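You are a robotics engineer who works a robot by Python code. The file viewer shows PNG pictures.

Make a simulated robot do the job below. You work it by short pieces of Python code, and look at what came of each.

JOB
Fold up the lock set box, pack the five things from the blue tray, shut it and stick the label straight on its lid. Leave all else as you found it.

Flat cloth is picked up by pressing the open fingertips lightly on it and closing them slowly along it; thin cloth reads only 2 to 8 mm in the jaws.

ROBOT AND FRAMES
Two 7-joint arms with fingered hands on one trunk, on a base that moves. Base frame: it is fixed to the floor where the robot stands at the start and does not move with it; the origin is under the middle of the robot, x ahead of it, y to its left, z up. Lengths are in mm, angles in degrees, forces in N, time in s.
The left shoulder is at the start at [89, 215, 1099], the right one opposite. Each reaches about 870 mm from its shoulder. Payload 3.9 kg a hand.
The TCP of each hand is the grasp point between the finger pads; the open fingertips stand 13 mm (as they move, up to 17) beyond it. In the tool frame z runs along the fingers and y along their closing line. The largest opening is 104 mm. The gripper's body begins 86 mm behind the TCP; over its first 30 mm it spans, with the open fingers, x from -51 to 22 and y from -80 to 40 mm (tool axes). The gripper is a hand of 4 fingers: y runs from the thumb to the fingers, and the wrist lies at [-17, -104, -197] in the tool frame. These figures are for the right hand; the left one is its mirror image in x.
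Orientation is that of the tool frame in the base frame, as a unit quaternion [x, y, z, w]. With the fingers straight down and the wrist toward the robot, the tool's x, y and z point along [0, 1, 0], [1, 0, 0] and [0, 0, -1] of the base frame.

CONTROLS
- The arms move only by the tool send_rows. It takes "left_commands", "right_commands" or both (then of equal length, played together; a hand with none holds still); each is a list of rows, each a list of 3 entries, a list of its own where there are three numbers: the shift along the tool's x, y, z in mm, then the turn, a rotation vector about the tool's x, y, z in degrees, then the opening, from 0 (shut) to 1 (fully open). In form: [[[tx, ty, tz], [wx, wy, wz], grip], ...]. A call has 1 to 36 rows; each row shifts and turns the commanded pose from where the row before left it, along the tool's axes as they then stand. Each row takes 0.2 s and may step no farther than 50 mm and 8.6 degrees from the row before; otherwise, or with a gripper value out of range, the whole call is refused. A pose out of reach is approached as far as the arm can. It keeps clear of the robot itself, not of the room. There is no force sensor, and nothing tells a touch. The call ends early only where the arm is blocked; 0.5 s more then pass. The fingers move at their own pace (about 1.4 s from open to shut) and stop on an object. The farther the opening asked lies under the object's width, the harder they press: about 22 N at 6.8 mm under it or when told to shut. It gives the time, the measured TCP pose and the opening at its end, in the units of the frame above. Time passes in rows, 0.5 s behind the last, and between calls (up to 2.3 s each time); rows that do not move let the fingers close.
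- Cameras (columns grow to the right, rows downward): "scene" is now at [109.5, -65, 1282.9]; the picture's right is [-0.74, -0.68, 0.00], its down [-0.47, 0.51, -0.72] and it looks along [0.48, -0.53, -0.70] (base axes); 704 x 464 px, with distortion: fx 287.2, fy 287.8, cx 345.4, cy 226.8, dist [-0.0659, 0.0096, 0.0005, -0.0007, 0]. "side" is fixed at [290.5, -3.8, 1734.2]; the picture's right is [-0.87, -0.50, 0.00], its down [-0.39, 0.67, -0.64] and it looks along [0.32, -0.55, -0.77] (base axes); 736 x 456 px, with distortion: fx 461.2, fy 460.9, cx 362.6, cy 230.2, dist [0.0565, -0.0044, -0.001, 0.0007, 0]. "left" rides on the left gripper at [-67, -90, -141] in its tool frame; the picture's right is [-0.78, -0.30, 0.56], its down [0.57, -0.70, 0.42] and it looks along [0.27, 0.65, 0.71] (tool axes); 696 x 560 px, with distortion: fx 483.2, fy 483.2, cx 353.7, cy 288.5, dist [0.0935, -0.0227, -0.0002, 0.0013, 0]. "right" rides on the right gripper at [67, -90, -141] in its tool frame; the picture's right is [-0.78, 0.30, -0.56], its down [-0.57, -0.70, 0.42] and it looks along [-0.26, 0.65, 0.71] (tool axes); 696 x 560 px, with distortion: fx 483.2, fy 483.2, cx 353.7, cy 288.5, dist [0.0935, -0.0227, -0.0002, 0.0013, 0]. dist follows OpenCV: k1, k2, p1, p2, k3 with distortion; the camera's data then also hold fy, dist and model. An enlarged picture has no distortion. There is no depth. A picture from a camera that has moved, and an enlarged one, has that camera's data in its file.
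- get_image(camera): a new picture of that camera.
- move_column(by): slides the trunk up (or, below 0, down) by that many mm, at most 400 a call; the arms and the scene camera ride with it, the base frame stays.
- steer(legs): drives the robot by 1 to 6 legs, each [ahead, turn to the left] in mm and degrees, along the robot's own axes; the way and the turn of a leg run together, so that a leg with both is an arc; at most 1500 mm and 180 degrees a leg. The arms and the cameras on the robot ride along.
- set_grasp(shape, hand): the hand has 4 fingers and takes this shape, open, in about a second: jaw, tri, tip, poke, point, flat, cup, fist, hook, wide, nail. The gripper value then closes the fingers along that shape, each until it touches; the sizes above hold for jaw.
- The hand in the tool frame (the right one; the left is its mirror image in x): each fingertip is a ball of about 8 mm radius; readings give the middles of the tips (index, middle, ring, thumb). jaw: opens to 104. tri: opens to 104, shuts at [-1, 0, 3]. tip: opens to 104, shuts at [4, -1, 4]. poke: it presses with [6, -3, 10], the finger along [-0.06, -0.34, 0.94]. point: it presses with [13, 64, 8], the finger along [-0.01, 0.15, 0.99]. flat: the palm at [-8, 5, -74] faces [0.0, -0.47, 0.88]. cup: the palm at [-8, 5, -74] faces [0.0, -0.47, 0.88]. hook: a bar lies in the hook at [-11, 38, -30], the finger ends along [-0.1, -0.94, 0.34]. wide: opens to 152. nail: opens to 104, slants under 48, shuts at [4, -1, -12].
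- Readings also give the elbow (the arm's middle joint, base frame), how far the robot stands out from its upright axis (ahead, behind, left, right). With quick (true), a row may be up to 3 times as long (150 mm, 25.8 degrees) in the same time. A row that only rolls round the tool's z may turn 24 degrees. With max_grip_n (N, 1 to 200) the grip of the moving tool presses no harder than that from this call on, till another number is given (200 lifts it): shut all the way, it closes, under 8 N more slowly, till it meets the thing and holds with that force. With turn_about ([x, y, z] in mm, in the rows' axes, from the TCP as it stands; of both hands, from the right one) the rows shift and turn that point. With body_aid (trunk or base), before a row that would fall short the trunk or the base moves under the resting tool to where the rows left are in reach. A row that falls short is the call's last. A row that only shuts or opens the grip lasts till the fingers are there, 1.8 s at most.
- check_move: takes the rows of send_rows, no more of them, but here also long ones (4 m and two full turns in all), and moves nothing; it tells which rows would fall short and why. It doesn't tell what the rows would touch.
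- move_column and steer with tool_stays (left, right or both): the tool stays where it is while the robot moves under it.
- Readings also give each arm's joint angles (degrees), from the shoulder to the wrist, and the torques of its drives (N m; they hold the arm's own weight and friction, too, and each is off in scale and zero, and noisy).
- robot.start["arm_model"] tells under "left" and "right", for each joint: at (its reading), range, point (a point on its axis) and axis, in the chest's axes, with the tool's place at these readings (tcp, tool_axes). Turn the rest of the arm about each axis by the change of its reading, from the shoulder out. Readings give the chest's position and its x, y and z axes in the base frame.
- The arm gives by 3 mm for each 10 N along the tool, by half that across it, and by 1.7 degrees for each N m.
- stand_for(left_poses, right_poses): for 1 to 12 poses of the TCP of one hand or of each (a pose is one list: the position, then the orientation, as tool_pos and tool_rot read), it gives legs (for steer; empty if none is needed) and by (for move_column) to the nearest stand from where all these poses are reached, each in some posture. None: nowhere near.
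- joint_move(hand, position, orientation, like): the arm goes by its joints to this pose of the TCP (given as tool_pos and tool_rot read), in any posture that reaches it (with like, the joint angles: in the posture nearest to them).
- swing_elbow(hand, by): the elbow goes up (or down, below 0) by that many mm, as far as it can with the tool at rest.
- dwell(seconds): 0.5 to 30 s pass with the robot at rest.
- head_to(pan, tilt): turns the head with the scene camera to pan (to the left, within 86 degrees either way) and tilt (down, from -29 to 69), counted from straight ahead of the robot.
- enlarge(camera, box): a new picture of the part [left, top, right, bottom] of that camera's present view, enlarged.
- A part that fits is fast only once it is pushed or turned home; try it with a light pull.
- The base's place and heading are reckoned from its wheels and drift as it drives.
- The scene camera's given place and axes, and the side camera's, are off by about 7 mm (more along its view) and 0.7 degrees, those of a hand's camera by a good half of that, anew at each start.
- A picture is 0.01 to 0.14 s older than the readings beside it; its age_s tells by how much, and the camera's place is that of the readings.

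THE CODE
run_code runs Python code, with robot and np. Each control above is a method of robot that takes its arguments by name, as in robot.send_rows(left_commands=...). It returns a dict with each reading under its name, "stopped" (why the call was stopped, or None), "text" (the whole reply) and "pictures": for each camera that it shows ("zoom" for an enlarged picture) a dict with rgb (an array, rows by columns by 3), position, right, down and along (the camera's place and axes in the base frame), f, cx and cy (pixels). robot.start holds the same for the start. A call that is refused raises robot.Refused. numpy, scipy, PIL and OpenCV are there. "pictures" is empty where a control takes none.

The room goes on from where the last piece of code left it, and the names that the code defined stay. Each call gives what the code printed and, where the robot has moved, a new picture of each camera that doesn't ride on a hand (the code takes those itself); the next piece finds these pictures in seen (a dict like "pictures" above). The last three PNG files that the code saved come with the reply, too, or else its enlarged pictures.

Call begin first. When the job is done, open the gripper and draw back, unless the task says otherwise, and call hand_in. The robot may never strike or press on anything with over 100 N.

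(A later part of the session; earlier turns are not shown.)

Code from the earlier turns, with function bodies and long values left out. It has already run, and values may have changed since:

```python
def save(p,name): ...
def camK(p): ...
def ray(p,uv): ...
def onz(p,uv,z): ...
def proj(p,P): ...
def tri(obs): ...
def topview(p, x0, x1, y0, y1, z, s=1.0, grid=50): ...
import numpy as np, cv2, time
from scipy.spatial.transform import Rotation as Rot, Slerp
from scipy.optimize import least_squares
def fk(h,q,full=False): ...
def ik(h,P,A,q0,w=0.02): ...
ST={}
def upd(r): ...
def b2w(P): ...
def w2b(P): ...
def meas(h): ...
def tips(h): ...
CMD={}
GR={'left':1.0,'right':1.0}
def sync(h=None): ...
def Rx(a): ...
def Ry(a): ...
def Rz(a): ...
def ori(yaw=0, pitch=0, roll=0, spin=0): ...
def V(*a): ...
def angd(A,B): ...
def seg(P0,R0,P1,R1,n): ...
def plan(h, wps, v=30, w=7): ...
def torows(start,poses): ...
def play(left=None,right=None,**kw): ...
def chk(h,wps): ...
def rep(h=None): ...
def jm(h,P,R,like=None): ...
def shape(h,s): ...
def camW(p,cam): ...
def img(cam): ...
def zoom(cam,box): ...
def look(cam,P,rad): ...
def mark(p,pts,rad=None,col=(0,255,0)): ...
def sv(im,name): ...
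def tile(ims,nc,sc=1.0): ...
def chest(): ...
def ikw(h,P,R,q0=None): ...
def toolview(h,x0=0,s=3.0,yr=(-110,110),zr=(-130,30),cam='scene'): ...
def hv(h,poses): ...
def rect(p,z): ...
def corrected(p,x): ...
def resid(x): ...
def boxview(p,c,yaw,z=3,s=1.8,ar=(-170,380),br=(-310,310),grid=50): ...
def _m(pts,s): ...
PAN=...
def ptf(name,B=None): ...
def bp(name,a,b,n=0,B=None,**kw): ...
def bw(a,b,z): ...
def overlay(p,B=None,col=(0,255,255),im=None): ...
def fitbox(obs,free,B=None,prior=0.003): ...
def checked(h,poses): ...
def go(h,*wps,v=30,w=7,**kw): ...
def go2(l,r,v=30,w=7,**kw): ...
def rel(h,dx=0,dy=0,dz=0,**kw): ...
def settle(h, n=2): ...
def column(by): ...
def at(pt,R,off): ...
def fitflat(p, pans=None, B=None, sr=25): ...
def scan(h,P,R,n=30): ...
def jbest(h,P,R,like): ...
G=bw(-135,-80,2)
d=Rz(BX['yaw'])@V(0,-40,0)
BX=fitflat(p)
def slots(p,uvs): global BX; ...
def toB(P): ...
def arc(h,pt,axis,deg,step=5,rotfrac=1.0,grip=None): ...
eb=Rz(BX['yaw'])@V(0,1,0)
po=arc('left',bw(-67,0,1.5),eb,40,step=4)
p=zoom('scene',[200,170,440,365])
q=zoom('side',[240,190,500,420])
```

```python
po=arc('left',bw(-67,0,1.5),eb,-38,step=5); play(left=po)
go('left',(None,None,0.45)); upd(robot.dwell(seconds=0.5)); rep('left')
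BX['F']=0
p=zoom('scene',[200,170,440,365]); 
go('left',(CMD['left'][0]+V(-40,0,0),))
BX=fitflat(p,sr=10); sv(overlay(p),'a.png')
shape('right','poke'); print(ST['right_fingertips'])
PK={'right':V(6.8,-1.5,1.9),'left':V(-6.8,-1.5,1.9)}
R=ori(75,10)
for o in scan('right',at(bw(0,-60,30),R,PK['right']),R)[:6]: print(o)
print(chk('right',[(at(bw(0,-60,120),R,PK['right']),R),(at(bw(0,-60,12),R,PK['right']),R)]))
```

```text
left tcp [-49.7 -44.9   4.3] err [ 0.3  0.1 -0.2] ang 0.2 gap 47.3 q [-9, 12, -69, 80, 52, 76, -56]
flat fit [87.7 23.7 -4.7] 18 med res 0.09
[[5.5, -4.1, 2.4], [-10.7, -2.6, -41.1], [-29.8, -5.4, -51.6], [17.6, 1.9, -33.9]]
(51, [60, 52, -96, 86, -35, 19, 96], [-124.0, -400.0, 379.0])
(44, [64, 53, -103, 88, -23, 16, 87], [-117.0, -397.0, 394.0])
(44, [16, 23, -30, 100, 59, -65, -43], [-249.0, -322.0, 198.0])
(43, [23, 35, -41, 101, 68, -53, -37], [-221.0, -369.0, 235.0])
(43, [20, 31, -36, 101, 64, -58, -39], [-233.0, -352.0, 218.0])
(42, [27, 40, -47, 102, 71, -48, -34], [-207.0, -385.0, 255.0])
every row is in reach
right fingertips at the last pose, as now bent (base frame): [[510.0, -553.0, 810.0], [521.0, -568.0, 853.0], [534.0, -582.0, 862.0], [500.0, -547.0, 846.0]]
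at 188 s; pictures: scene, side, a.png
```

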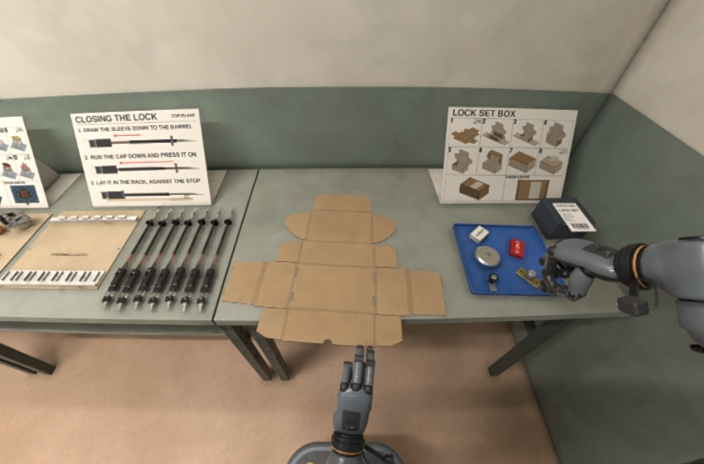

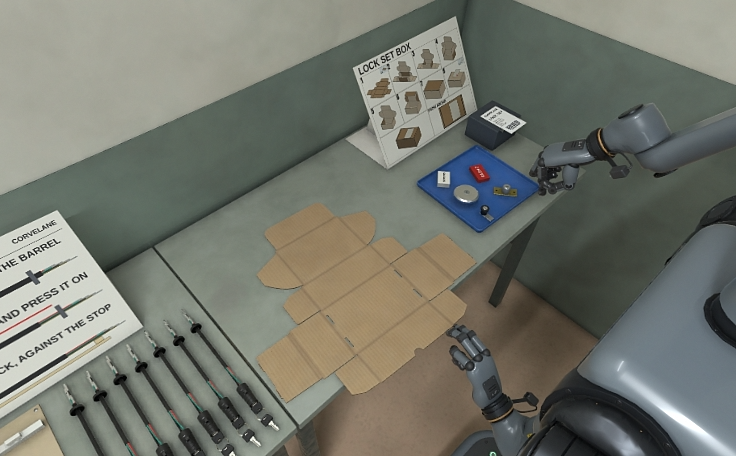

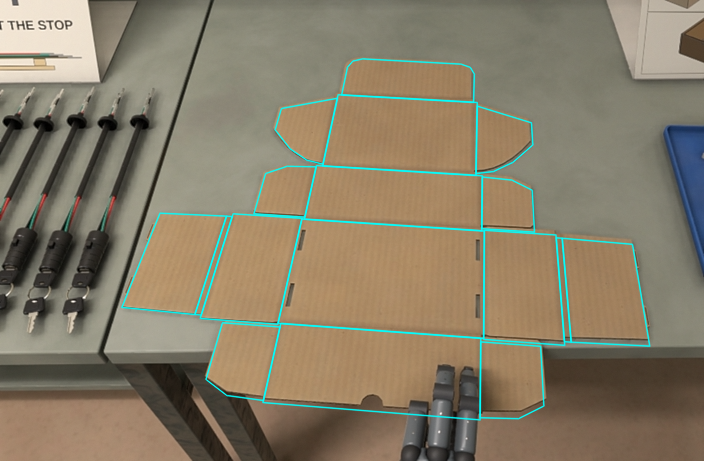

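```python
import inspect
def fitflat(p,pans=None,B=None,sr=12,names=('x','y','yaw')):
    B=dict(B or BX); im=p['rgb'].astype(np.float32); ch=cv2.GaussianBlur(im[...,0]-im[...,2],(0,0),0.8)
    segs=[]
    for n in pans or ['tuck','dL','dR','eBL','eBR','iL','iR','oL','oR']:
        o=PAN[n][3]; segs+=[(n,o[i],o[i+1]) for i in range(len(o)-1)]
    for it,rng in enumerate([sr,6,4]):
        ob=[]
        for n,a,b in segs:
            a=np.array(a,float);b=np.array(b,float);L=np.linalg.norm(b-a)
            if L<20: continue
            t=(b-a)/L; nn=V(-t[1],t[0]); cen=np.mean(PAN[n][3],0)
            if nn@(a-cen)<0: nn=-nn
            R_,t_=ptf(n,B)
            for u in np.arange(6,L-5,8):
                q=a+t*u; ds=np.arange(-rng,rng+.1,0.5); P=np.c_[q+ds[:,None]*nn,np.full(len(ds),1.5)]@R_.T+t_
                if P[:,0].min()<8: continue
                uv=proj(p,P).astype(np.float32); val=cv2.remap(ch,uv[None,:,0],uv[None,:,1],cv2.INTER_LINEAR)[0]
                g=val[:-6]-val[6:]; k=np.argmax(g)
                if g[k]>12 and val[k]>35 and 0<k<len(g)-1: ob.append((n,q,nn,P[k+3]))
        def f(x):
            b=dict(B);b.update(zip(names,x)); T={n:ptf(n,b) for n in PAN}
            return np.r_[[(P-T[n][0]@V(*q,1.5)-T[n][1])@(T[n][0]@V(nn[0],nn[1],0)) for n,q,nn,P in ob],0.01*(x-[B[k] for k in names])]
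        s_=least_squares(f,np.array([B[k] for k in names]),loss='cauchy',f_scale=max(1,rng/4)); B.update(zip(names,map(float,s_.x)))
    print('flat fit',s_.x,len(ob),'med res %.2f'%np.median(np.abs(s_.fun))); return B
BX=fitflat(p)
R=ori(75,10)
go('right',(at(bw(0,-60,120),R,PK['right']),R),v=45); go('right',(at(bw(0,-60,20),R,PK['right']),R),v=25); rep('right'); t0=np.array(ST['right_joint torques'])
go('right',(at(bw(0,-60,7.5),R,PK['right']),R),v=5); rep('right'); print(tips('right')[0],np.array(ST['right_joint torques'])-t0)
TH_=V(0,-31.5,2.8)
def fpath(h,pan,a,b,n,angs,Rf,off,grip=None):
    return [(at(bp(pan,a,b,n,**{pan:f}),Rf(f),off),Rf(f),GR[h] if grip is None else grip) for f in angs]
RfF=lambda f: ori(BX['yaw']-10,72-f*0.55)
P0,R0,_=fpath('left','F',-129,50,-15,[0],RfF,TH_)[0]
go('left',(P0+V(-50,0,0),R0),(P0,R0)); rep('left')
po=fpath('left','F',-129,50,-9.5,np.arange(0,91,5),RfF,TH_); checked('left',po); play(left=po); rep(); BX['F']=90
p=zoom('scene',[200,170,440,365]); q=zoom('side',[240,190,500,420]); sv(overlay(p),'a.png'); sv(overlay(q),'b.png')
```

```text
flat fit [90.5 23.7 -4.1] 178 med res 0.49
right tcp [ 93.4 -36.4  18.6] err [ 0.3  0.4 -3.6] ang 0.3 gap 0.1 q [35, 43, -57, 77, -78, 40, 114]
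right tcp [ 93.4 -36.3  12.1] err [0.3 0.5 2.4] ang 0.4 gap 0.1 q [35, 42, -57, 76, -78, 39, 113]
[ 84.7 -45.   10.8] [-3.9  1.3 -2.2 -1.9 -0.9  0.2 -0.2]
left tcp [-29.2  80.7  17.7] err [-1.4 -0.3  0.3] ang 0.6 gap 47.3 q [-11, 36, -63, 99, 58, 67, -47]
left tcp [44.1 72.9 77.4] err [-0.8  0.7 -0.8] ang 0.3 gap 46.6 q [-25, -1, -32, 122, -19, -42, 8]
right tcp [ 95.1 -37.3  13.3] err [ 2.1 -0.5  3.6] ang 0.5 gap 0.1 q [35, 42, -57, 76, -78, 39, 113]
at 202 s; pictures: scene, side, a.png, b.png
```

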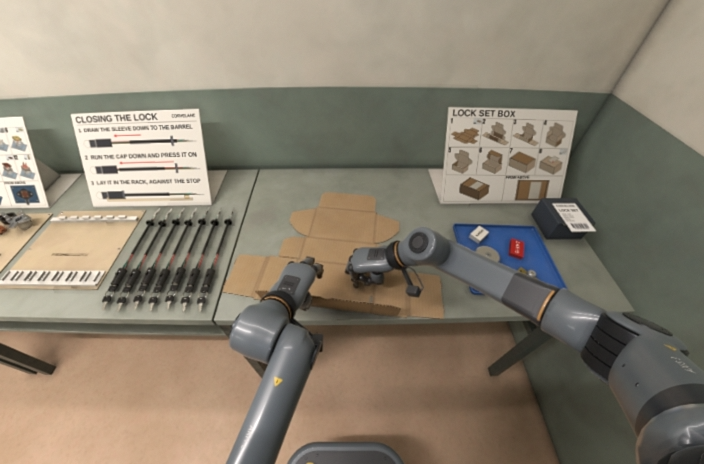

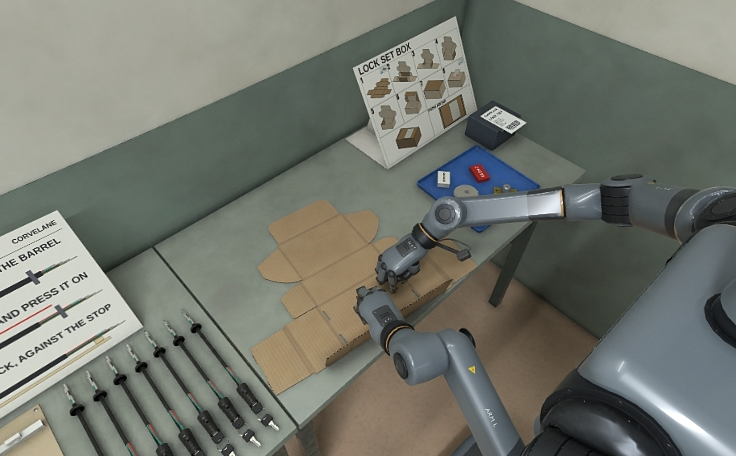

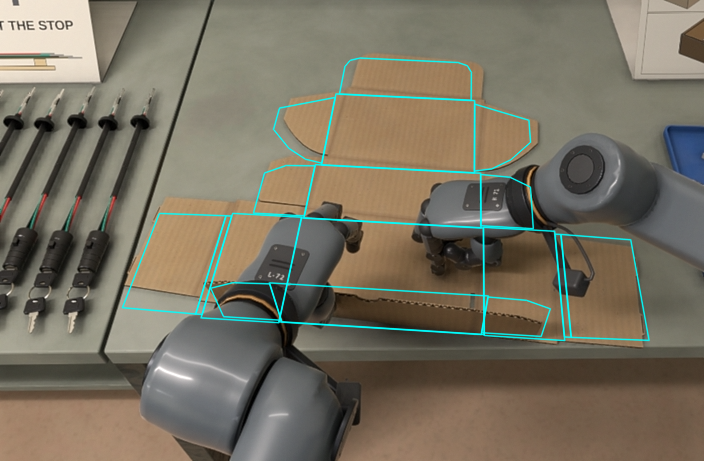

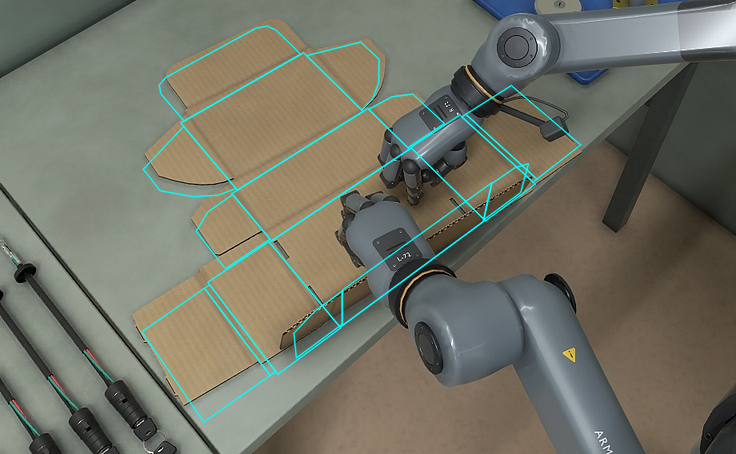

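```python
BX0=dict(BX)
p=zoom('side',[240,190,500,420])
B1=fitbox([(p,(291,327),('eFL',-146,143)),(p,(281,336),('eFL',-132,168)),(p,(282,251),('floor',35,102.5)),(p,(313,293),('floor',-35,102.5)),(p,(457,203),('floor',-35,-102.5)),(p,(133,315),('iL',62,281)),(p,(184,405),('iL',-62,281)),(p,(306,47),('lid',280,-98)),(p,(529,165),('eFR',-146,-143))],['x','y','yaw','F','z','rx','ry'])
po=fpath('left','F',-129,50,-9.5,np.arange(85,19,-5),RfF,TH_); play(left=po); rep()
upd(robot.dwell(seconds=2))
p=zoom('scene',[200,170,440,365]); q=zoom('side',[240,190,500,420]); BX=fitflat(q); BX['F']=50; sv(overlay(p),'a.png'); sv(overlay(q),'b.png')
```

```text
{'x': 94.6, 'y': 31.9, 'yaw': -7.6, 'F': 71.9, 'z': 23.3, 'rx': -3.9, 'ry': 4.4} res [12.3  2.2  3.3  0.4  8.8  6.4  5.   6.2 11.4]
left tcp [-21.2  80.8  40.5] err [ 0.6  1.2 -2.2] ang 0.4 gap 47.1 q [-42, -2, -28, 102, -12, 33, -4]
right tcp [ 93.7 -37.   15.7] err [ 0.6 -0.2  6. ] ang 0.4 gap 0.1 q [35, 42, -57, 76, -78, 39, 113]
flat fit [98.4 26.6 -7.7] 150 med res 0.47
at 207 s; pictures: scene, side, a.png, b.png
```

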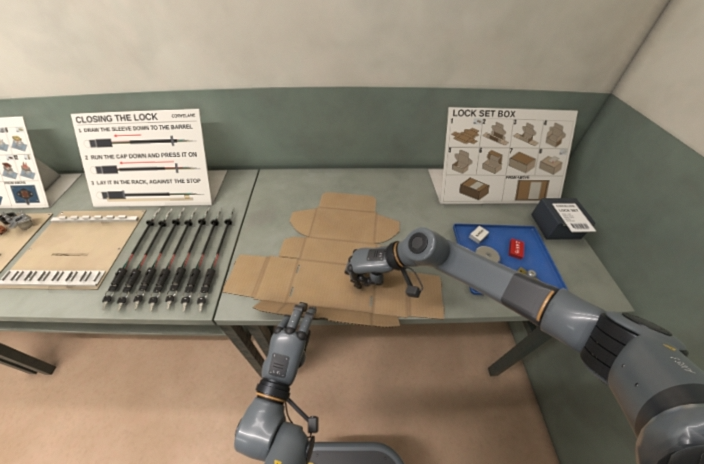

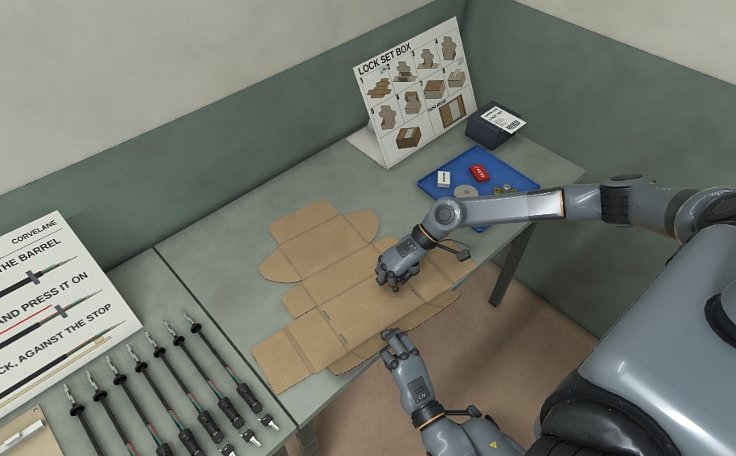

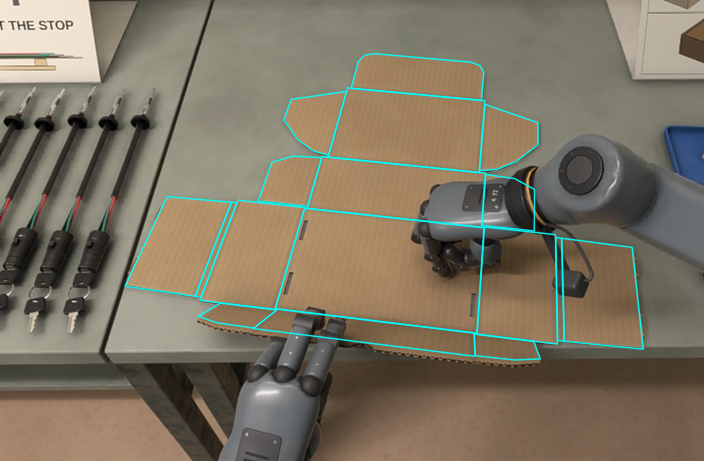

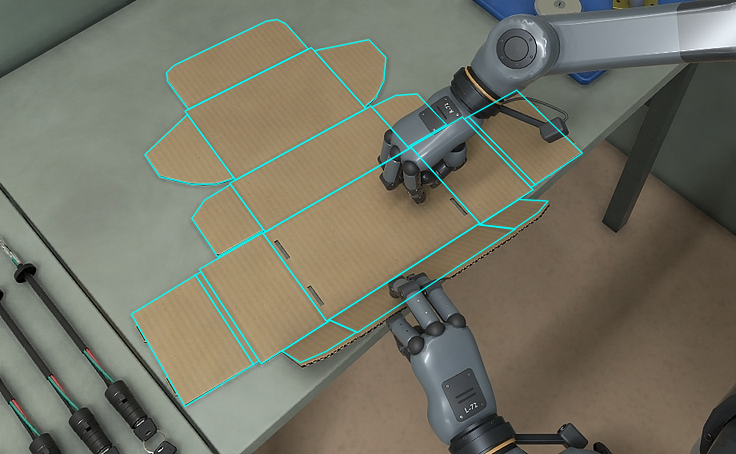

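```python
print(ST['right_fingertips'])
BX=fitbox([(q,(302,366),('eFL',-146,143)),(q,(547,208),('eFR',-132,-168)),(p,(196,320),('eFL',-132,168))],['F'])
go('left',(CMD['left'][0]+V(-50,0,-10),),)
rel('right',dz=50); shape('right','jaw'); shape('left','point'); print(ST['left_fingertips'])
def jac(h):
    c,A=chest(); q=np.array(ST[h+'_joint angles']); P,_=fk(h,q)
    return A@np.array([(fk(h,q+0.01*np.eye(7)[i])[0]-P)/np.radians(0.01) for i in range(7)]).T/1000
def force(h,t0):
    J=jac(h); return -np.linalg.lstsq(J.T,np.array(ST[h+'_joint torques'])-t0,rcond=None)[0]
R=ori(90+BX['yaw'],0)
go('right',(bw(14,-25,45),R)); go('right',(bw(14,-25,22),R),v=10); rep('right'); t0=np.array(ST['right_joint torques'])
go('right',(bw(14,-25,10),R),v=4); rep('right'); print(tips('right'),force('right',t0))
PT={'right':V(12.9,65.5,-0.8),'left':V(-12.9,65.5,-0.8)}
RfF=lambda f: ori(BX['yaw']-10,55-(f-45)*0.25)
P0,R0,_=fpath('left','F',-130,0,-20,[45],RfF,PT['left'])[0]
print(P0,P0+R0@V(-19.5,32,-27),chk('left',[(P0+V(-30,0,0),R0)]+[(a,b) for a,b,_ in fpath('left','F',-130,0,-9.5,[45,70,100,125],RfF,PT['left'])]))
```

```text
[[6.4, -6.4, 0.3], [-10.9, -2.0, -46.4], [-30.1, -6.8, -53.3], [6.0, -2.8, -39.4]]
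{'F': 46.0} res [28.8  5.1  1.6]
[[-13.0, 67.0, -1.8], [10.0, -7.2, -53.4], [29.6, -9.3, -55.8], [-20.3, 32.4, -27.0]]
right tcp [106.2  -1.8  20.5] err [-2.7 -1.7 -1.5] ang 0.1 gap 96.4 q [48, 35, -64, 68, -84, 48, 121]
right tcp [107.8  -1.3  14.4] err [-1.2 -1.2  4.4] ang 1.1 gap 95.8 q [47, 34, -64, 67, -84, 47, 119]
[[104.1  58.8  12.1]
 [125.6  55.9  12.8]
 [150.2  53.3  15.4]
 [ 99.5 -61.1  12.2]] [ 0.7 -1.2  8.6]
[-57.4  66.9 -22.2] [-66.9  49.4  19.5] every row is in reach
left fingertips at the last pose, as now bent (base frame): [[508.0, -477.0, 855.0], [448.0, -407.0, 861.0], [454.0, -388.0, 863.0], [469.0, -458.0, 858.0]]
at 215 s; pictures: scene, side
```

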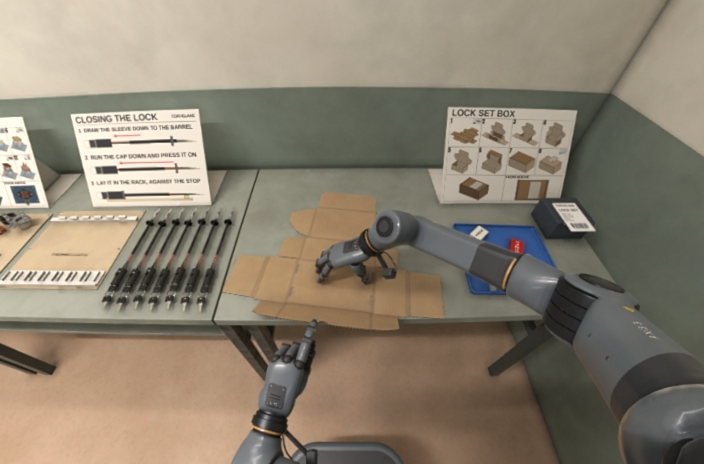

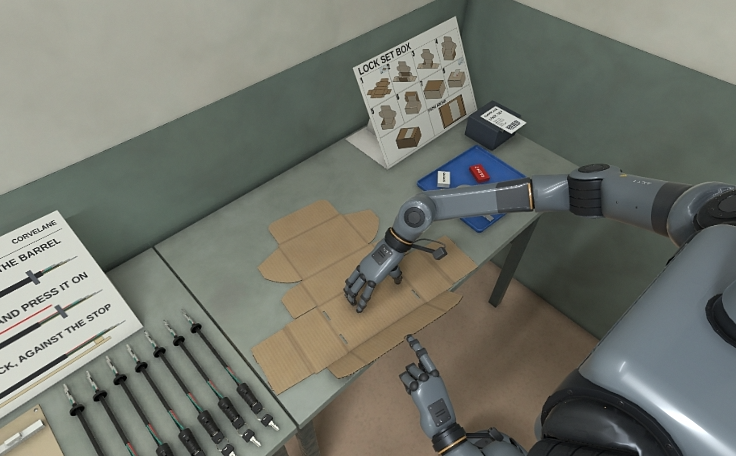

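```python
go('right',(bw(14,-25,7),),v=4); print(force('right',t0))
P0,R0,_=fpath('left','F',-132,20,-20,[45],RfF,PT['left'])[0]
go('left',(P0+V(-30,0,0),R0),(P0,R0)); t1=np.array(ST['left_joint torques'])
play(left=fpath('left','F',-132,20,-9.5,np.arange(45,101,5),RfF,PT['left'])); rep(); print(force('left',t1),ST['left_fingertips'][0])
play(left=fpath('left','F',-132,20,-9.5,np.arange(105,126,4),RfF,PT['left'])); rep(); print(ST['left_fingertips'][0],toB(tips('left')[0]))
BX['F']=125
q=zoom('side',[240,190,500,420]); sv(overlay(q),'a.png')
upd(robot.dwell(seconds=1))
play(left=fpath('left','F',-132,20,-9.5,np.arange(120,49,-7),RfF,PT['left'])); rel('left',dx=-30); upd(robot.dwell(seconds=2))
BX['F']=90
q2=zoom('side',[240,190,500,420]); sv(overlay(q2),'b.png'); p2=zoom('scene',[200,170,440,365]); sv(overlay(p2),'c.png')
```

```text
[ 2.1 -2.8 14.3]
left tcp [-8.5 84.  22.9] err [-2.6  1.8 -0.5] ang 0.2 gap 96.0 q [-40, 4, -29, 116, 6, -1, -17]
right tcp [108.    0.3  13.9] err [-0.9  0.4  6.9] ang 1.3 gap 92.8 q [47, 34, -64, 67, -84, 46, 119]
[-6.   1.9 -1.8] [-13.1, 63.0, -0.4]
left tcp [16.6 80.4 22.8] err [-0.5  0.6  0.8] ang 0.7 gap 0.0 q [-36, -1, -27, 116, 3, -12, -17]
right tcp [108.   -0.   14.2] err [-0.9  0.1  7.2] ang 1.7 gap 91.8 q [47, 34, -64, 67, -84, 46, 118]
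[-13.2, 63.1, -0.4] [-40.3  20.3  59.8]
at 233 s; pictures: scene, side, a.png, b.png, c.png
```

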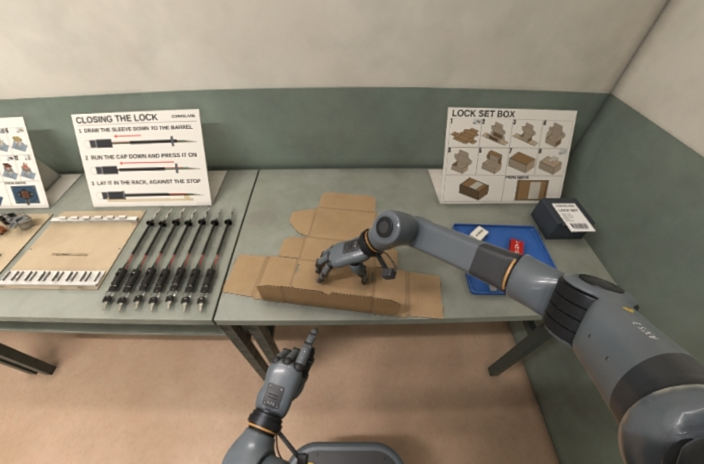

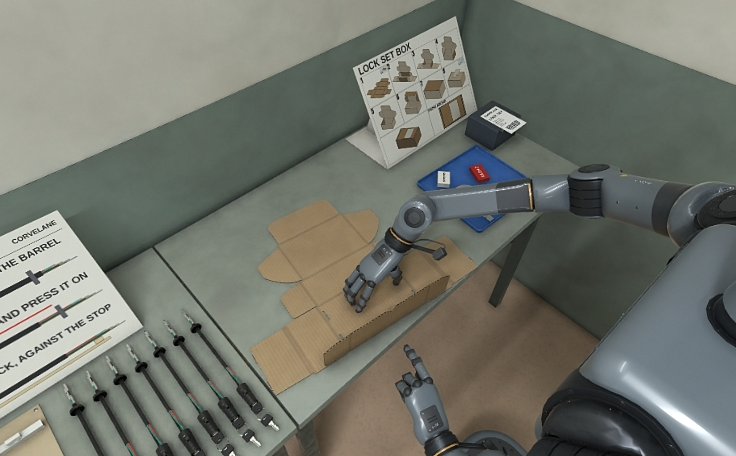

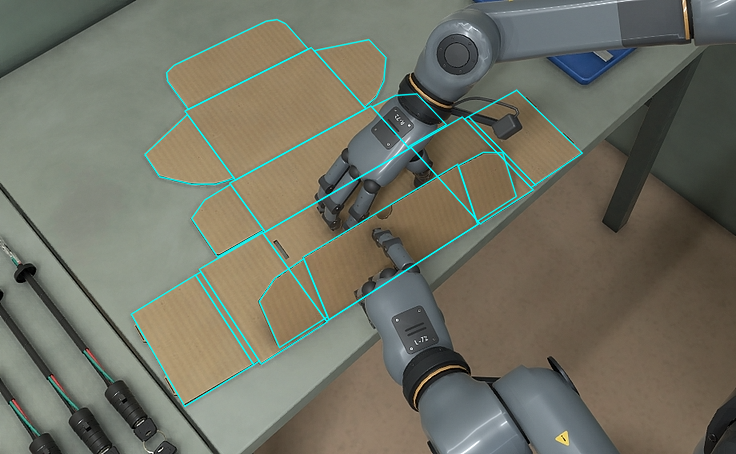

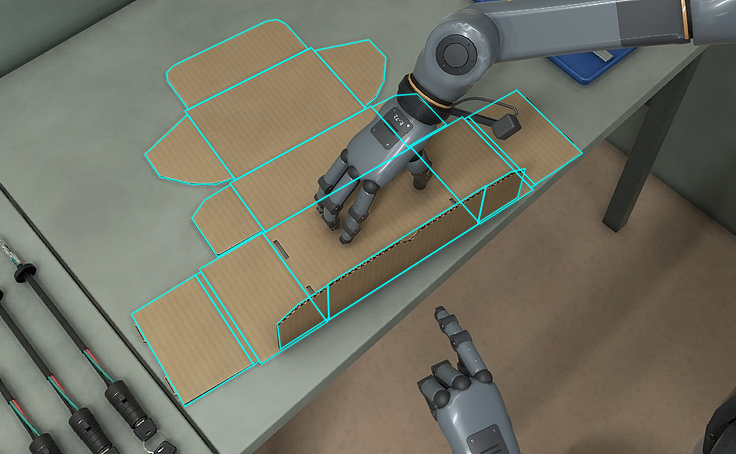

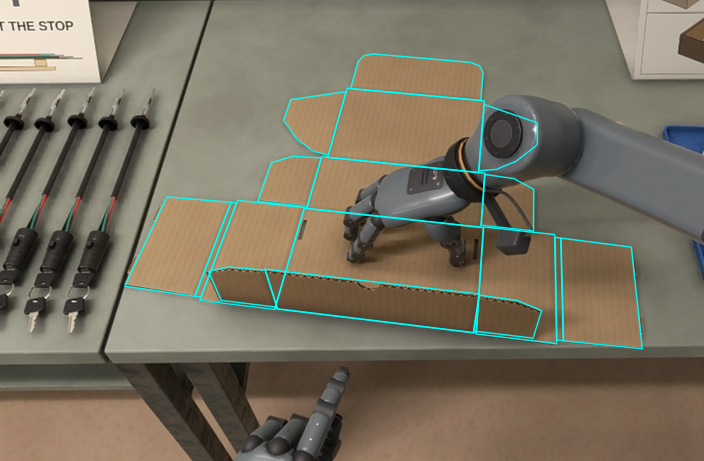

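```python
go('right',(bw(14,-25,130),),v=20)
go('left',(V(-120,330,150),ori(-20,30)),v=40); shape('left','jaw'); go('left',(None,None,0.35))
R=ori(BX['yaw'],5)
print(scan('right',bw(-67,25,35),R)[:4]); print(scan('right',bw(-92,25,25),ori(BX['yaw'],45))[:4])
po=plan('right',[(bw(-67,25,130),R,0.5),(bw(-67,25,35),R)]); 
print(chk('right',[(bw(-67,25,130),R,0.5),(bw(-67,25,35),R),(bw(-92,25,25),ori(BX['yaw'],50))]))
def Rfork(psi,slope,h='left'):
    s_=1 if h=='left' else -1
    n=V(-np.sin(np.radians(psi)),0,np.cos(np.radians(psi))); y=-n; z=V(0,-s_,0)
    R=np.array([np.cross(y,z),y,z]).T
    return Rz(BX['yaw'])@Rx(s_*slope)@R
for psi,P in [(25,bw(166,110,120)),(90,bw(45,110,140)),(100,bw(-40,110,125))]:
    R=Rfork(psi,10); print(psi,R[:,2],P+R@V(17,-104,-197),scan('left',P,R)[:3])
```

```text
[(29, [14, 6, -62, 96, -25, -84, 74], [-271.0, -228.0, 173.0]), (29, [14, 6, -62, 96, -25, -84, 74], [-272.0, -228.0, 173.0]), (28, [62, 24, -100, 105, 16, -87, 119], [-88.0, -273.0, 327.0]), (28, [22, 12, -68, 98, -18, -87, 82], [-235.0, -251.0, 187.0])]
[(33, [11, 12, -71, 100, 112, 82, -93], [-293.0, -256.0, 169.0]), (32, [9, 9, -76, 78, -74, -80, 107], [-305.0, -243.0, 166.0]), (32, [8, 9, -74, 78, -75, -79, 107], [-310.0, -241.0, 165.0]), (32, [2, 9, -66, 100, 105, 75, -95], [-335.0, -244.0, 162.0])]
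right hand would fall short: row 2, 3, 4, 5, 6 (row 2: joint 5, 7 at its end (1 is at the shoulder); short by 15.0 mm and 14.0 degrees; another posture of the arm reaches the last pose; with body_aid the robot looks for a place from which the rows are in reach)
right fingertips at the last pose, as now bent (base frame): [[512.0, -440.0, 867.0], [503.0, -461.0, 866.0], [491.0, -482.0, 869.0], [436.0, -418.0, 777.0]]
25 [-0.1 -1.  -0.2] [242.7 298.6 240. ] [(45, [56, 35, -48, 47, 110, -64, 70], [-93.0, 322.0, 345.0]), (45, [52, 31, -34, 47, 96, -69, 71], [-100.0, 312.0, 324.0]), (41, [49, 25, -19, 47, 82, -74, 71], [-104.0, 293.0, 306.0])]
90 [-0.1 -1.  -0.2] [ 80.9 338.6 157.5] [(59, [43, 63, -83, 85, 35, 39, 112], [-187.0, 443.0, 358.0]), (56, [39, 62, -78, 84, 29, 38, 116], [-195.0, 443.0, 347.0]), (56, [38, 62, -78, 84, 28, 38, 116], [-196.0, 443.0, 345.0])]
100 [-0.1 -1.  -0.2] [  1.6 352.5 124.9] [(55, [11, 59, -51, 89, 5, 42, 114], [-289.0, 452.0, 290.0]), (52, [16, 63, -60, 92, 17, 42, 107], [-273.0, 461.0, 311.0]), (50, [22, 67, -68, 94, 26, 43, 101], [-258.0, 467.0, 330.0])]
at 243 s; pictures: scene, side
```

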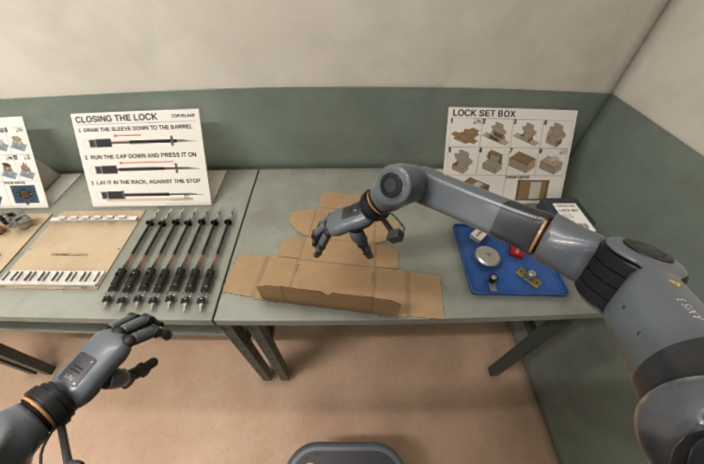

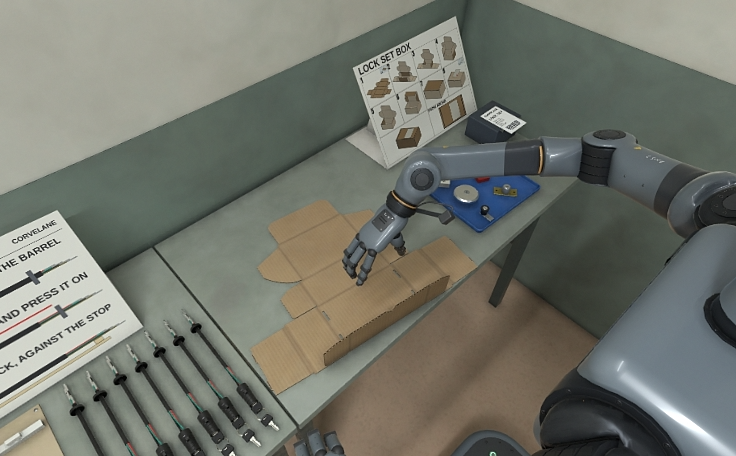

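```python
R=ori(BX['yaw'],5)
jbest('right',bw(-67,-25,170),R,[14,6,-62,96,-25,-84,74])
print(chk('right',[(bw(-67,-25,130),R,0.5),(bw(-67,-25,35),R),(bw(-92,-25,25),ori(BX['yaw'],50))]))
rel('left',dz=80)
jbest('left',bw(140,240,190),Rfork(25,10),[43, 63, -83, 85, 35, 39, 112])
print(chk('left',[(bw(166,230,120),),(bw(166,110,120),),(bw(110,110,140),Rfork(60,10)),(bw(45,110,140),Rfork(90,10)),(bw(-40,110,125),Rfork(100,10))]))
```

```text
ik [  16.    7.  -54.  118.  -21. -102.   59.] 0.0
right tcp [ 28.9  11.  169.8] err [ 0.3  0.2 -0.2] ang 0.3 gap 104.0 q [16, 7, -54, 118, -22, -102, 58]
every row is in reach
right fingertips at the last pose, as now bent (base frame): [[492.0, -484.0, 868.0], [483.0, -506.0, 867.0], [471.0, -526.0, 871.0], [416.0, -463.0, 778.0]]
ik [  90.   59. -145.   73.   52.   46.  170.] 61.8
left tcp [270.5 245.5 190.1] err [ 1.3 -0.2  0.1] ang 0.3 gap 36.3 q [59, 49, -48, 44, 119, -76, 63]
left hand would fall short: row 1, 2 (row 1: the arm is stretched; short by 44.0 mm and 0.0 degrees; another posture of the arm reaches the last pose; with body_aid the robot looks for a place from which the rows are in reach)
left fingertips at the last pose, as now bent (base frame): [[574.0, -393.0, 937.0], [578.0, -392.0, 918.0], [585.0, -388.0, 898.0], [529.0, -368.0, 919.0]]
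at 252 s; pictures: scene, side
```

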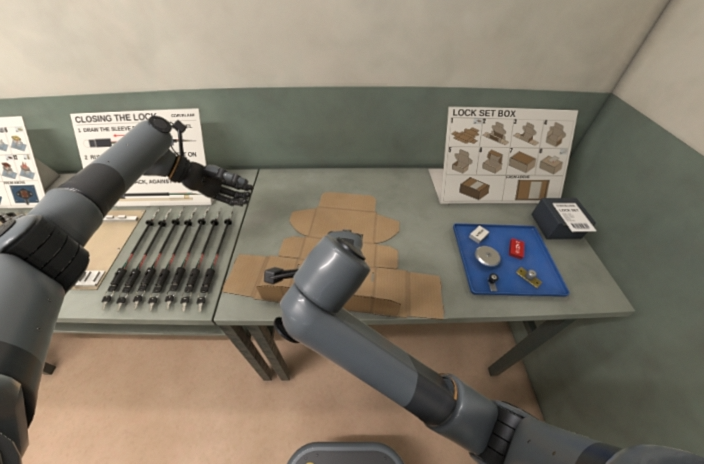

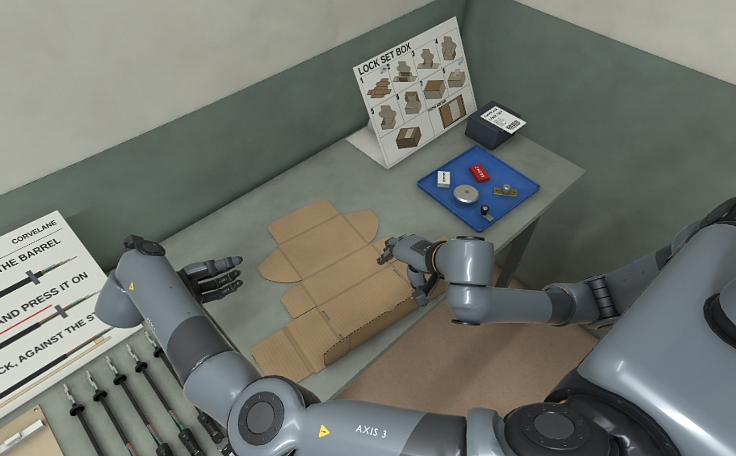

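```python
def column(by,stay=None):
    kw={'tool_stays':stay} if stay else {}
    upd(robot.move_column(by=by,**kw)); sync()
column(-60,'both'); print(chest()[0]); rep()
print(chk('left',[(bw(150,205,130),Rfork(28,10)),(bw(155,110,125),),(bw(110,110,140),Rfork(60,10)),(bw(45,110,140),Rfork(90,10)),(bw(-40,110,125),Rfork(100,10))]))
R=ori(BX['yaw'],3)
print(chk('right',[(bw(-67,-25,130),R,0.5),(bw(-67,-25,35),R),(bw(-92,-25,25),ori(BX['yaw'],50))]))
go('right',(bw(-67,-25,120),R,0.4),(bw(-67,-25,38),R),v=20); settle('right'); go('right',(None,None,0),max_grip_n=20); rep('right'); print(ST['right_fingertips'])
eb=Rz(BX['yaw'])@V(0,1,0)
po=arc('right',bw(-67,0,1.5),eb,-25,step=3); checked('right',po); play(right=po); rep('right')
def tilted(t,B=None):
    B=dict(B or BX); c=bw(-67,0,1.5)+Rz(BX['yaw'])@V(67*np.cos(np.radians(t)),0,67*np.sin(np.radians(t)))
    B.update(x=c[0],y=c[1],z=c[2]-1.5,ry=-t); return B
q=zoom('side',[220,150,500,400]); sv(overlay(q,tilted(15)),'a.png'); sv(overlay(img('left'),tilted(15)),'b.png')
```

```text
[-426.2   -2.9  389.3]
left tcp [270.  246.4 190.8] err [0. 0. 0.] ang 0.0 gap 36.3 q [62, 55, -49, 52, 122, -77, 70]
right tcp [ 28.7  11.  169.2] err [0. 0. 0.] ang 0.0 gap 104.0 q [21, 2, -50, 121, -22, -111, 53]
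every row is in reach
left fingertips at the last pose, as now bent (base frame): [[573.0, -394.0, 936.0], [577.0, -392.0, 917.0], [584.0, -388.0, 897.0], [528.0, -369.0, 918.0]]
every row is in reach
right fingertips at the last pose, as now bent (base frame): [[492.0, -485.0, 869.0], [483.0, -506.0, 868.0], [471.0, -526.0, 871.0], [416.0, -462.0, 779.0]]
right tcp [28.8 13.1 37.1] err [ 0.1  2.4 -0.9] ang 0.3 gap 0.2 q [14, 12, -58, 112, -19, -94, 67]
[[7.0, 5.5, 2.9], [-10.6, 5.3, 4.6], [-30.4, 5.8, 0.4], [0.3, -9.3, 3.1]]
right tcp [12.4 14.3 34.8] err [-0.9  1.5  0.2] ang 0.2 gap 0.2 q [11, 20, -72, 109, -48, -85, 85]
at 262 s; pictures: scene, side, a.png, b.png
```

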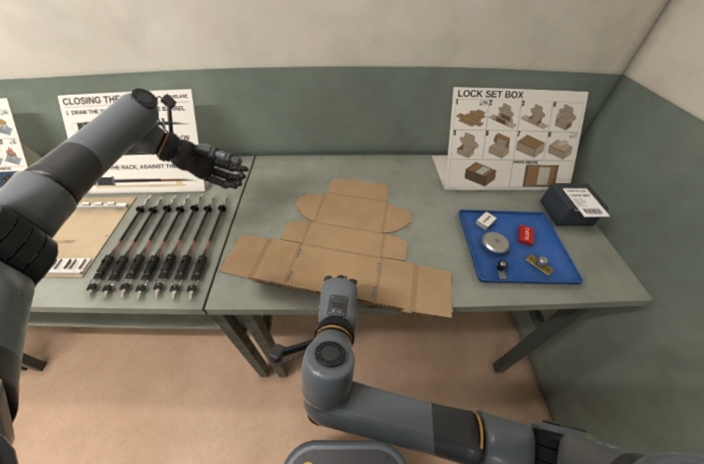

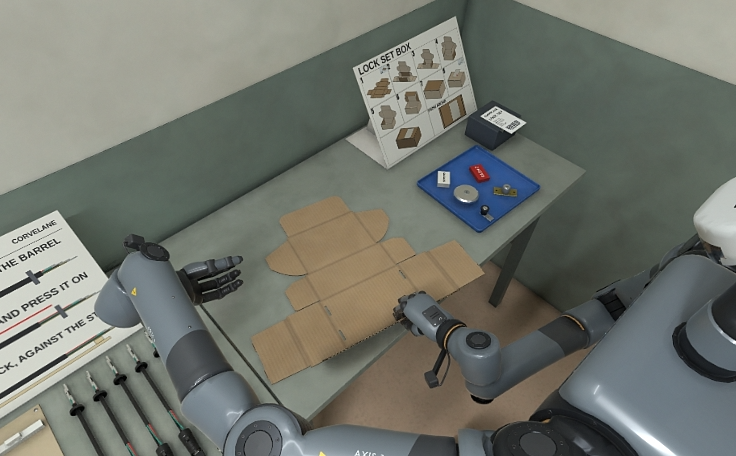

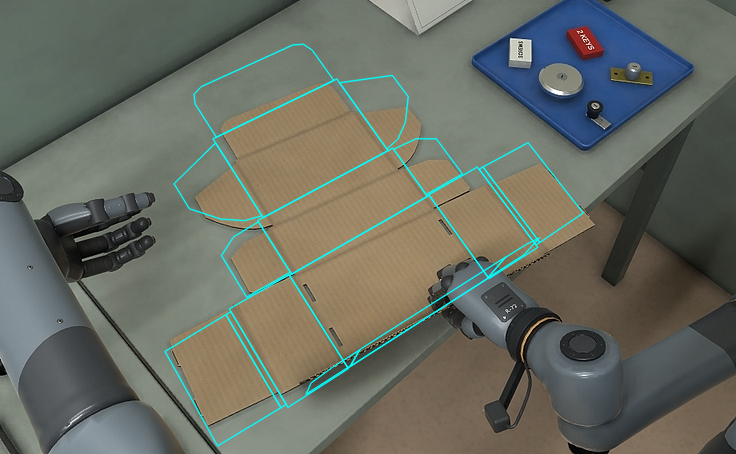

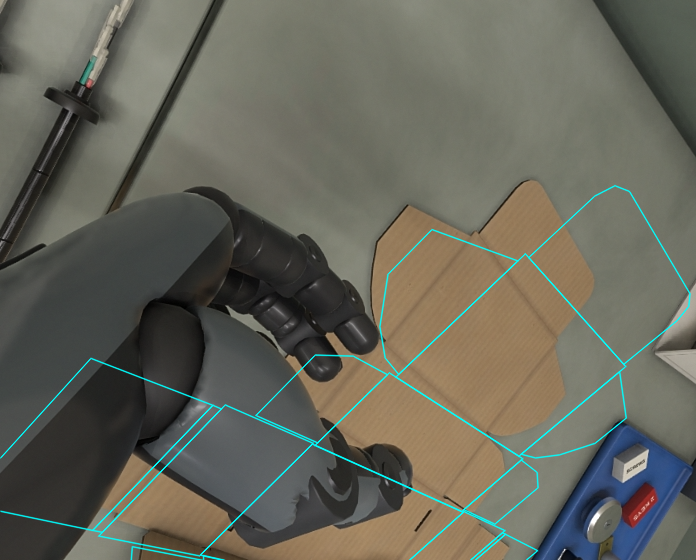

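```python
Lp=img('left')
ob=[(q,(236,157),('lid',280,98)),(q,(352,112),('lid',280,-98)),(q,(197,192),('dL',247,172)),(q,(198,212),('dL',207,172)),(q,(408,107),('dR',247,-172)),(q,(309,291),('floor',35,102.5)),(q,(335,336),('floor',-35,102.5)),(q,(445,227),('floor',35,-102.5)),
(q,(171,336),('iL',62,281)),(q,(209,425),('iL',-62,281)),(q,(552,165),('iR',62,-281)),(q,(595,224),('iR',-62,-281)),(Lp,(408,206),('dL',247,172)),(Lp,(377,241),('dL',207,172)),(Lp,(477,232),('lid',280,98)),(Lp,(423,520),('floor',35,-102.5)),(q,(301,385),('eFL',-146,143))]
Bt=fitbox(ob,['x','y','z','yaw','rx','ry','B','lid','F'],tilted(10))
print([bp(n,a,b,0,Bt) for n,a,b in [('floor',-67,109),('floor',-67,-109),('dL',227,172),('tuck',358,0),('iL',0,281),('iR',0,-281)]])
sv(overlay(q,Bt),'a.png'); sv(overlay(zoom('scene',[200,150,480,345]),Bt),'b.png')
```

```text
{'x': 99.8, 'y': 25.1, 'z': -0.7, 'yaw': -14.7, 'rx': -3.0, 'ry': -0.9, 'B': 11.6, 'lid': -19.3, 'F': 63.9} res [ 4.8 10.2  5.4 10.8  8.3  6.2  7.9  1.9  8.4 10.  14.2  4.4  5.3  5.3  1.3  3.1 22.2]
[array([ 62.6, 147.3,  -6. ]), array([  7.4, -63.2,   5.5]), array([360.7, 134.8,   1.7]), array([442.7, -65.2,  -4.8]), array([171. , 296.5, -13.9]), array([  28.6, -246.3,   15.5])]
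at 262 s; pictures: a.png, b.png
```

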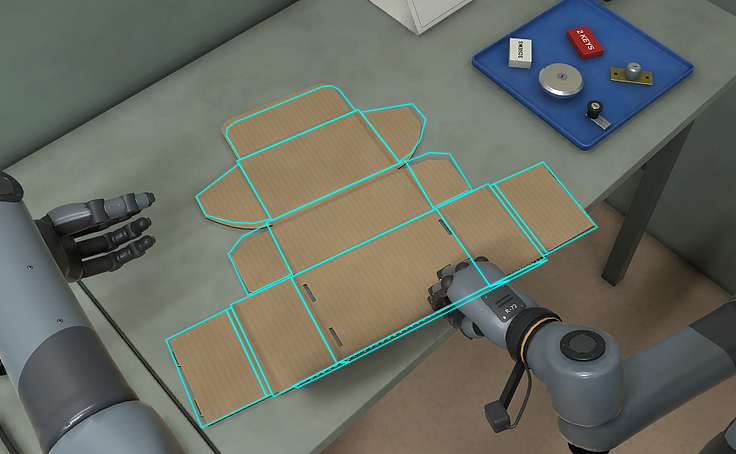

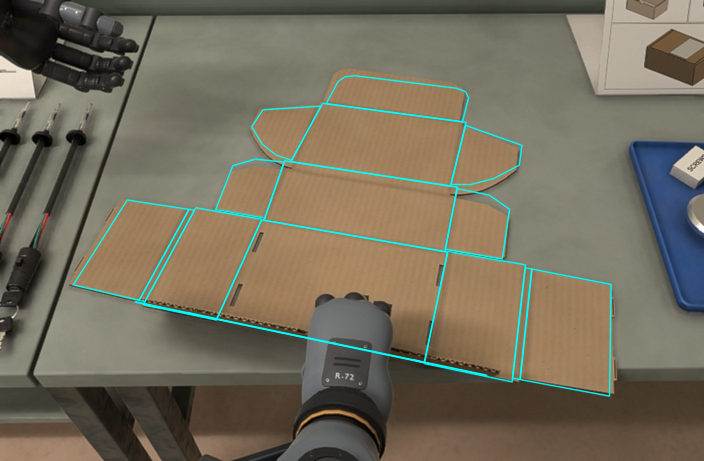

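```python
upd(robot.dwell(seconds=1))
q=zoom('side',[220,150,500,400]); p=zoom('scene',[200,150,480,345]); Lp=img('left')
B0=dict(BX); B0.update(x=101,y=25,yaw=-14.5,F=70)
B1=fitflat(q,B=B0); B2=fitflat(p,B=B0)
sv(overlay(q,B1),'a.png'); sv(overlay(p,B1),'b.png'); sv(overlay(Lp,B1),'c.png'); print(ST['right_fingertips'])
```

```text
flat fit [ 98.1  20.4 -12.8] 179 med res 0.49
flat fit [ 97.8  20.6 -12.7] 166 med res 0.46
[[7.4, 7.8, 2.9], [-11.7, 4.7, 3.7], [-29.6, 4.3, 0.3], [-0.1, -8.0, 2.2]]
at 263 s; pictures: scene, side, a.png, b.png, c.png
```

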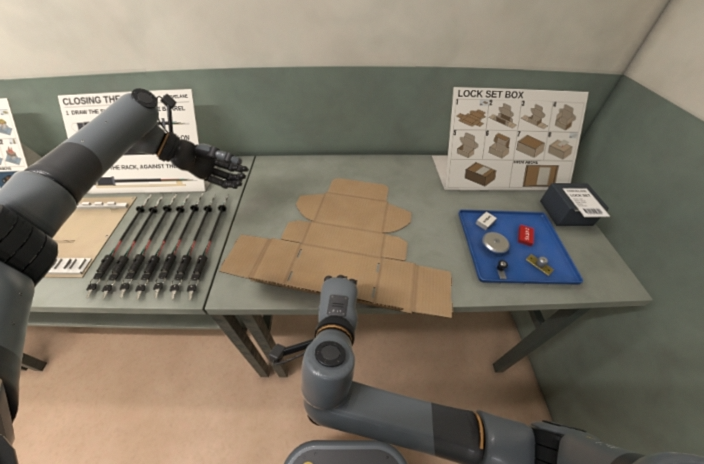

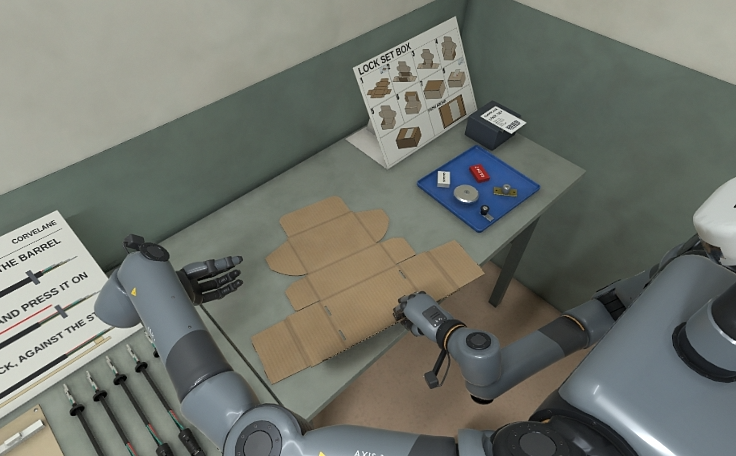

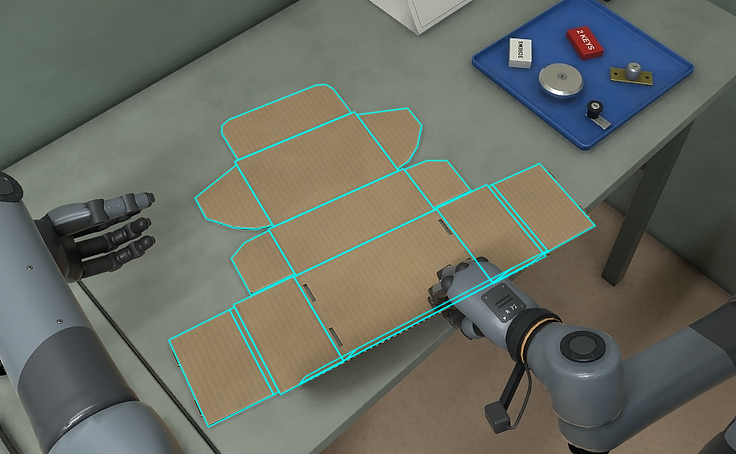

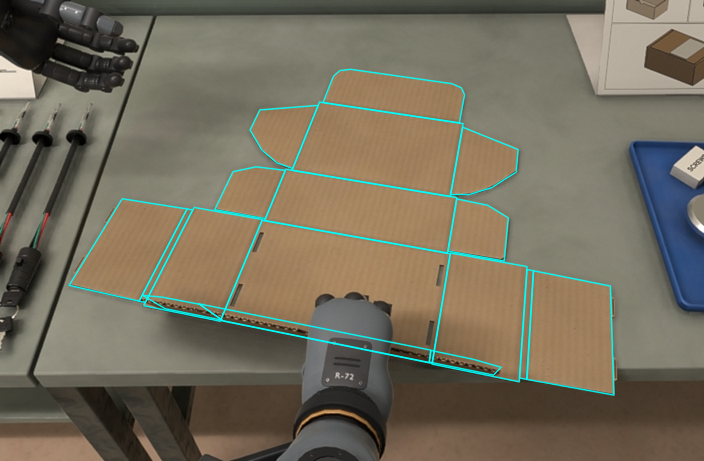

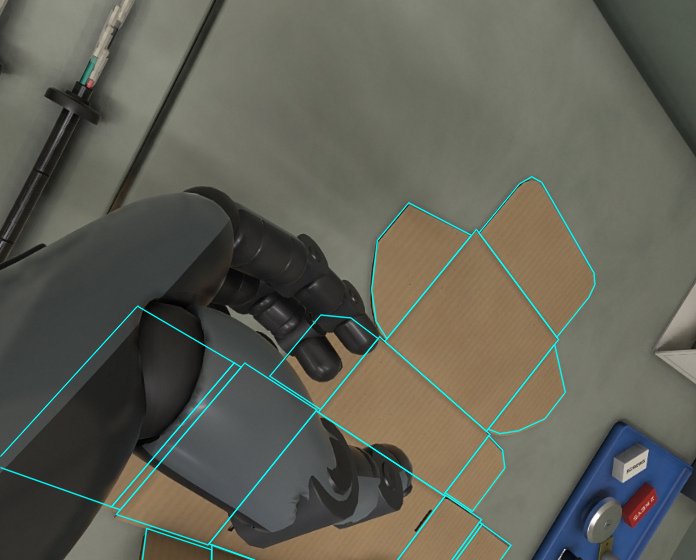

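```python
BX=B1; BX['F']=65
eb=Rz(BX['yaw'])@V(0,1,0)
po=arc('right',bw(-67,0,1.5),eb,-15,step=3); checked('right',po); play(right=po); rep('right'); upd(robot.dwell(seconds=1))
q=zoom('side',[220,150,500,400]); Lp=img('left'); BX['F']=50
sv(overlay(q),'a.png'); sv(overlay(Lp),'c.png'); print(ST['right_fingertips'])
```

```text
right tcp [ 4.3 16.6 30.6] err [-1.2  2.   0.7] ang 0.3 gap 0.2 q [12, 21, -78, 100, -64, -86, 96]
[[7.4, 7.8, 2.9], [-11.3, 6.5, 4.1], [-29.9, 4.5, 0.6], [-0.1, -8.0, 2.2]]
at 265 s; pictures: scene, side, a.png, c.png
```

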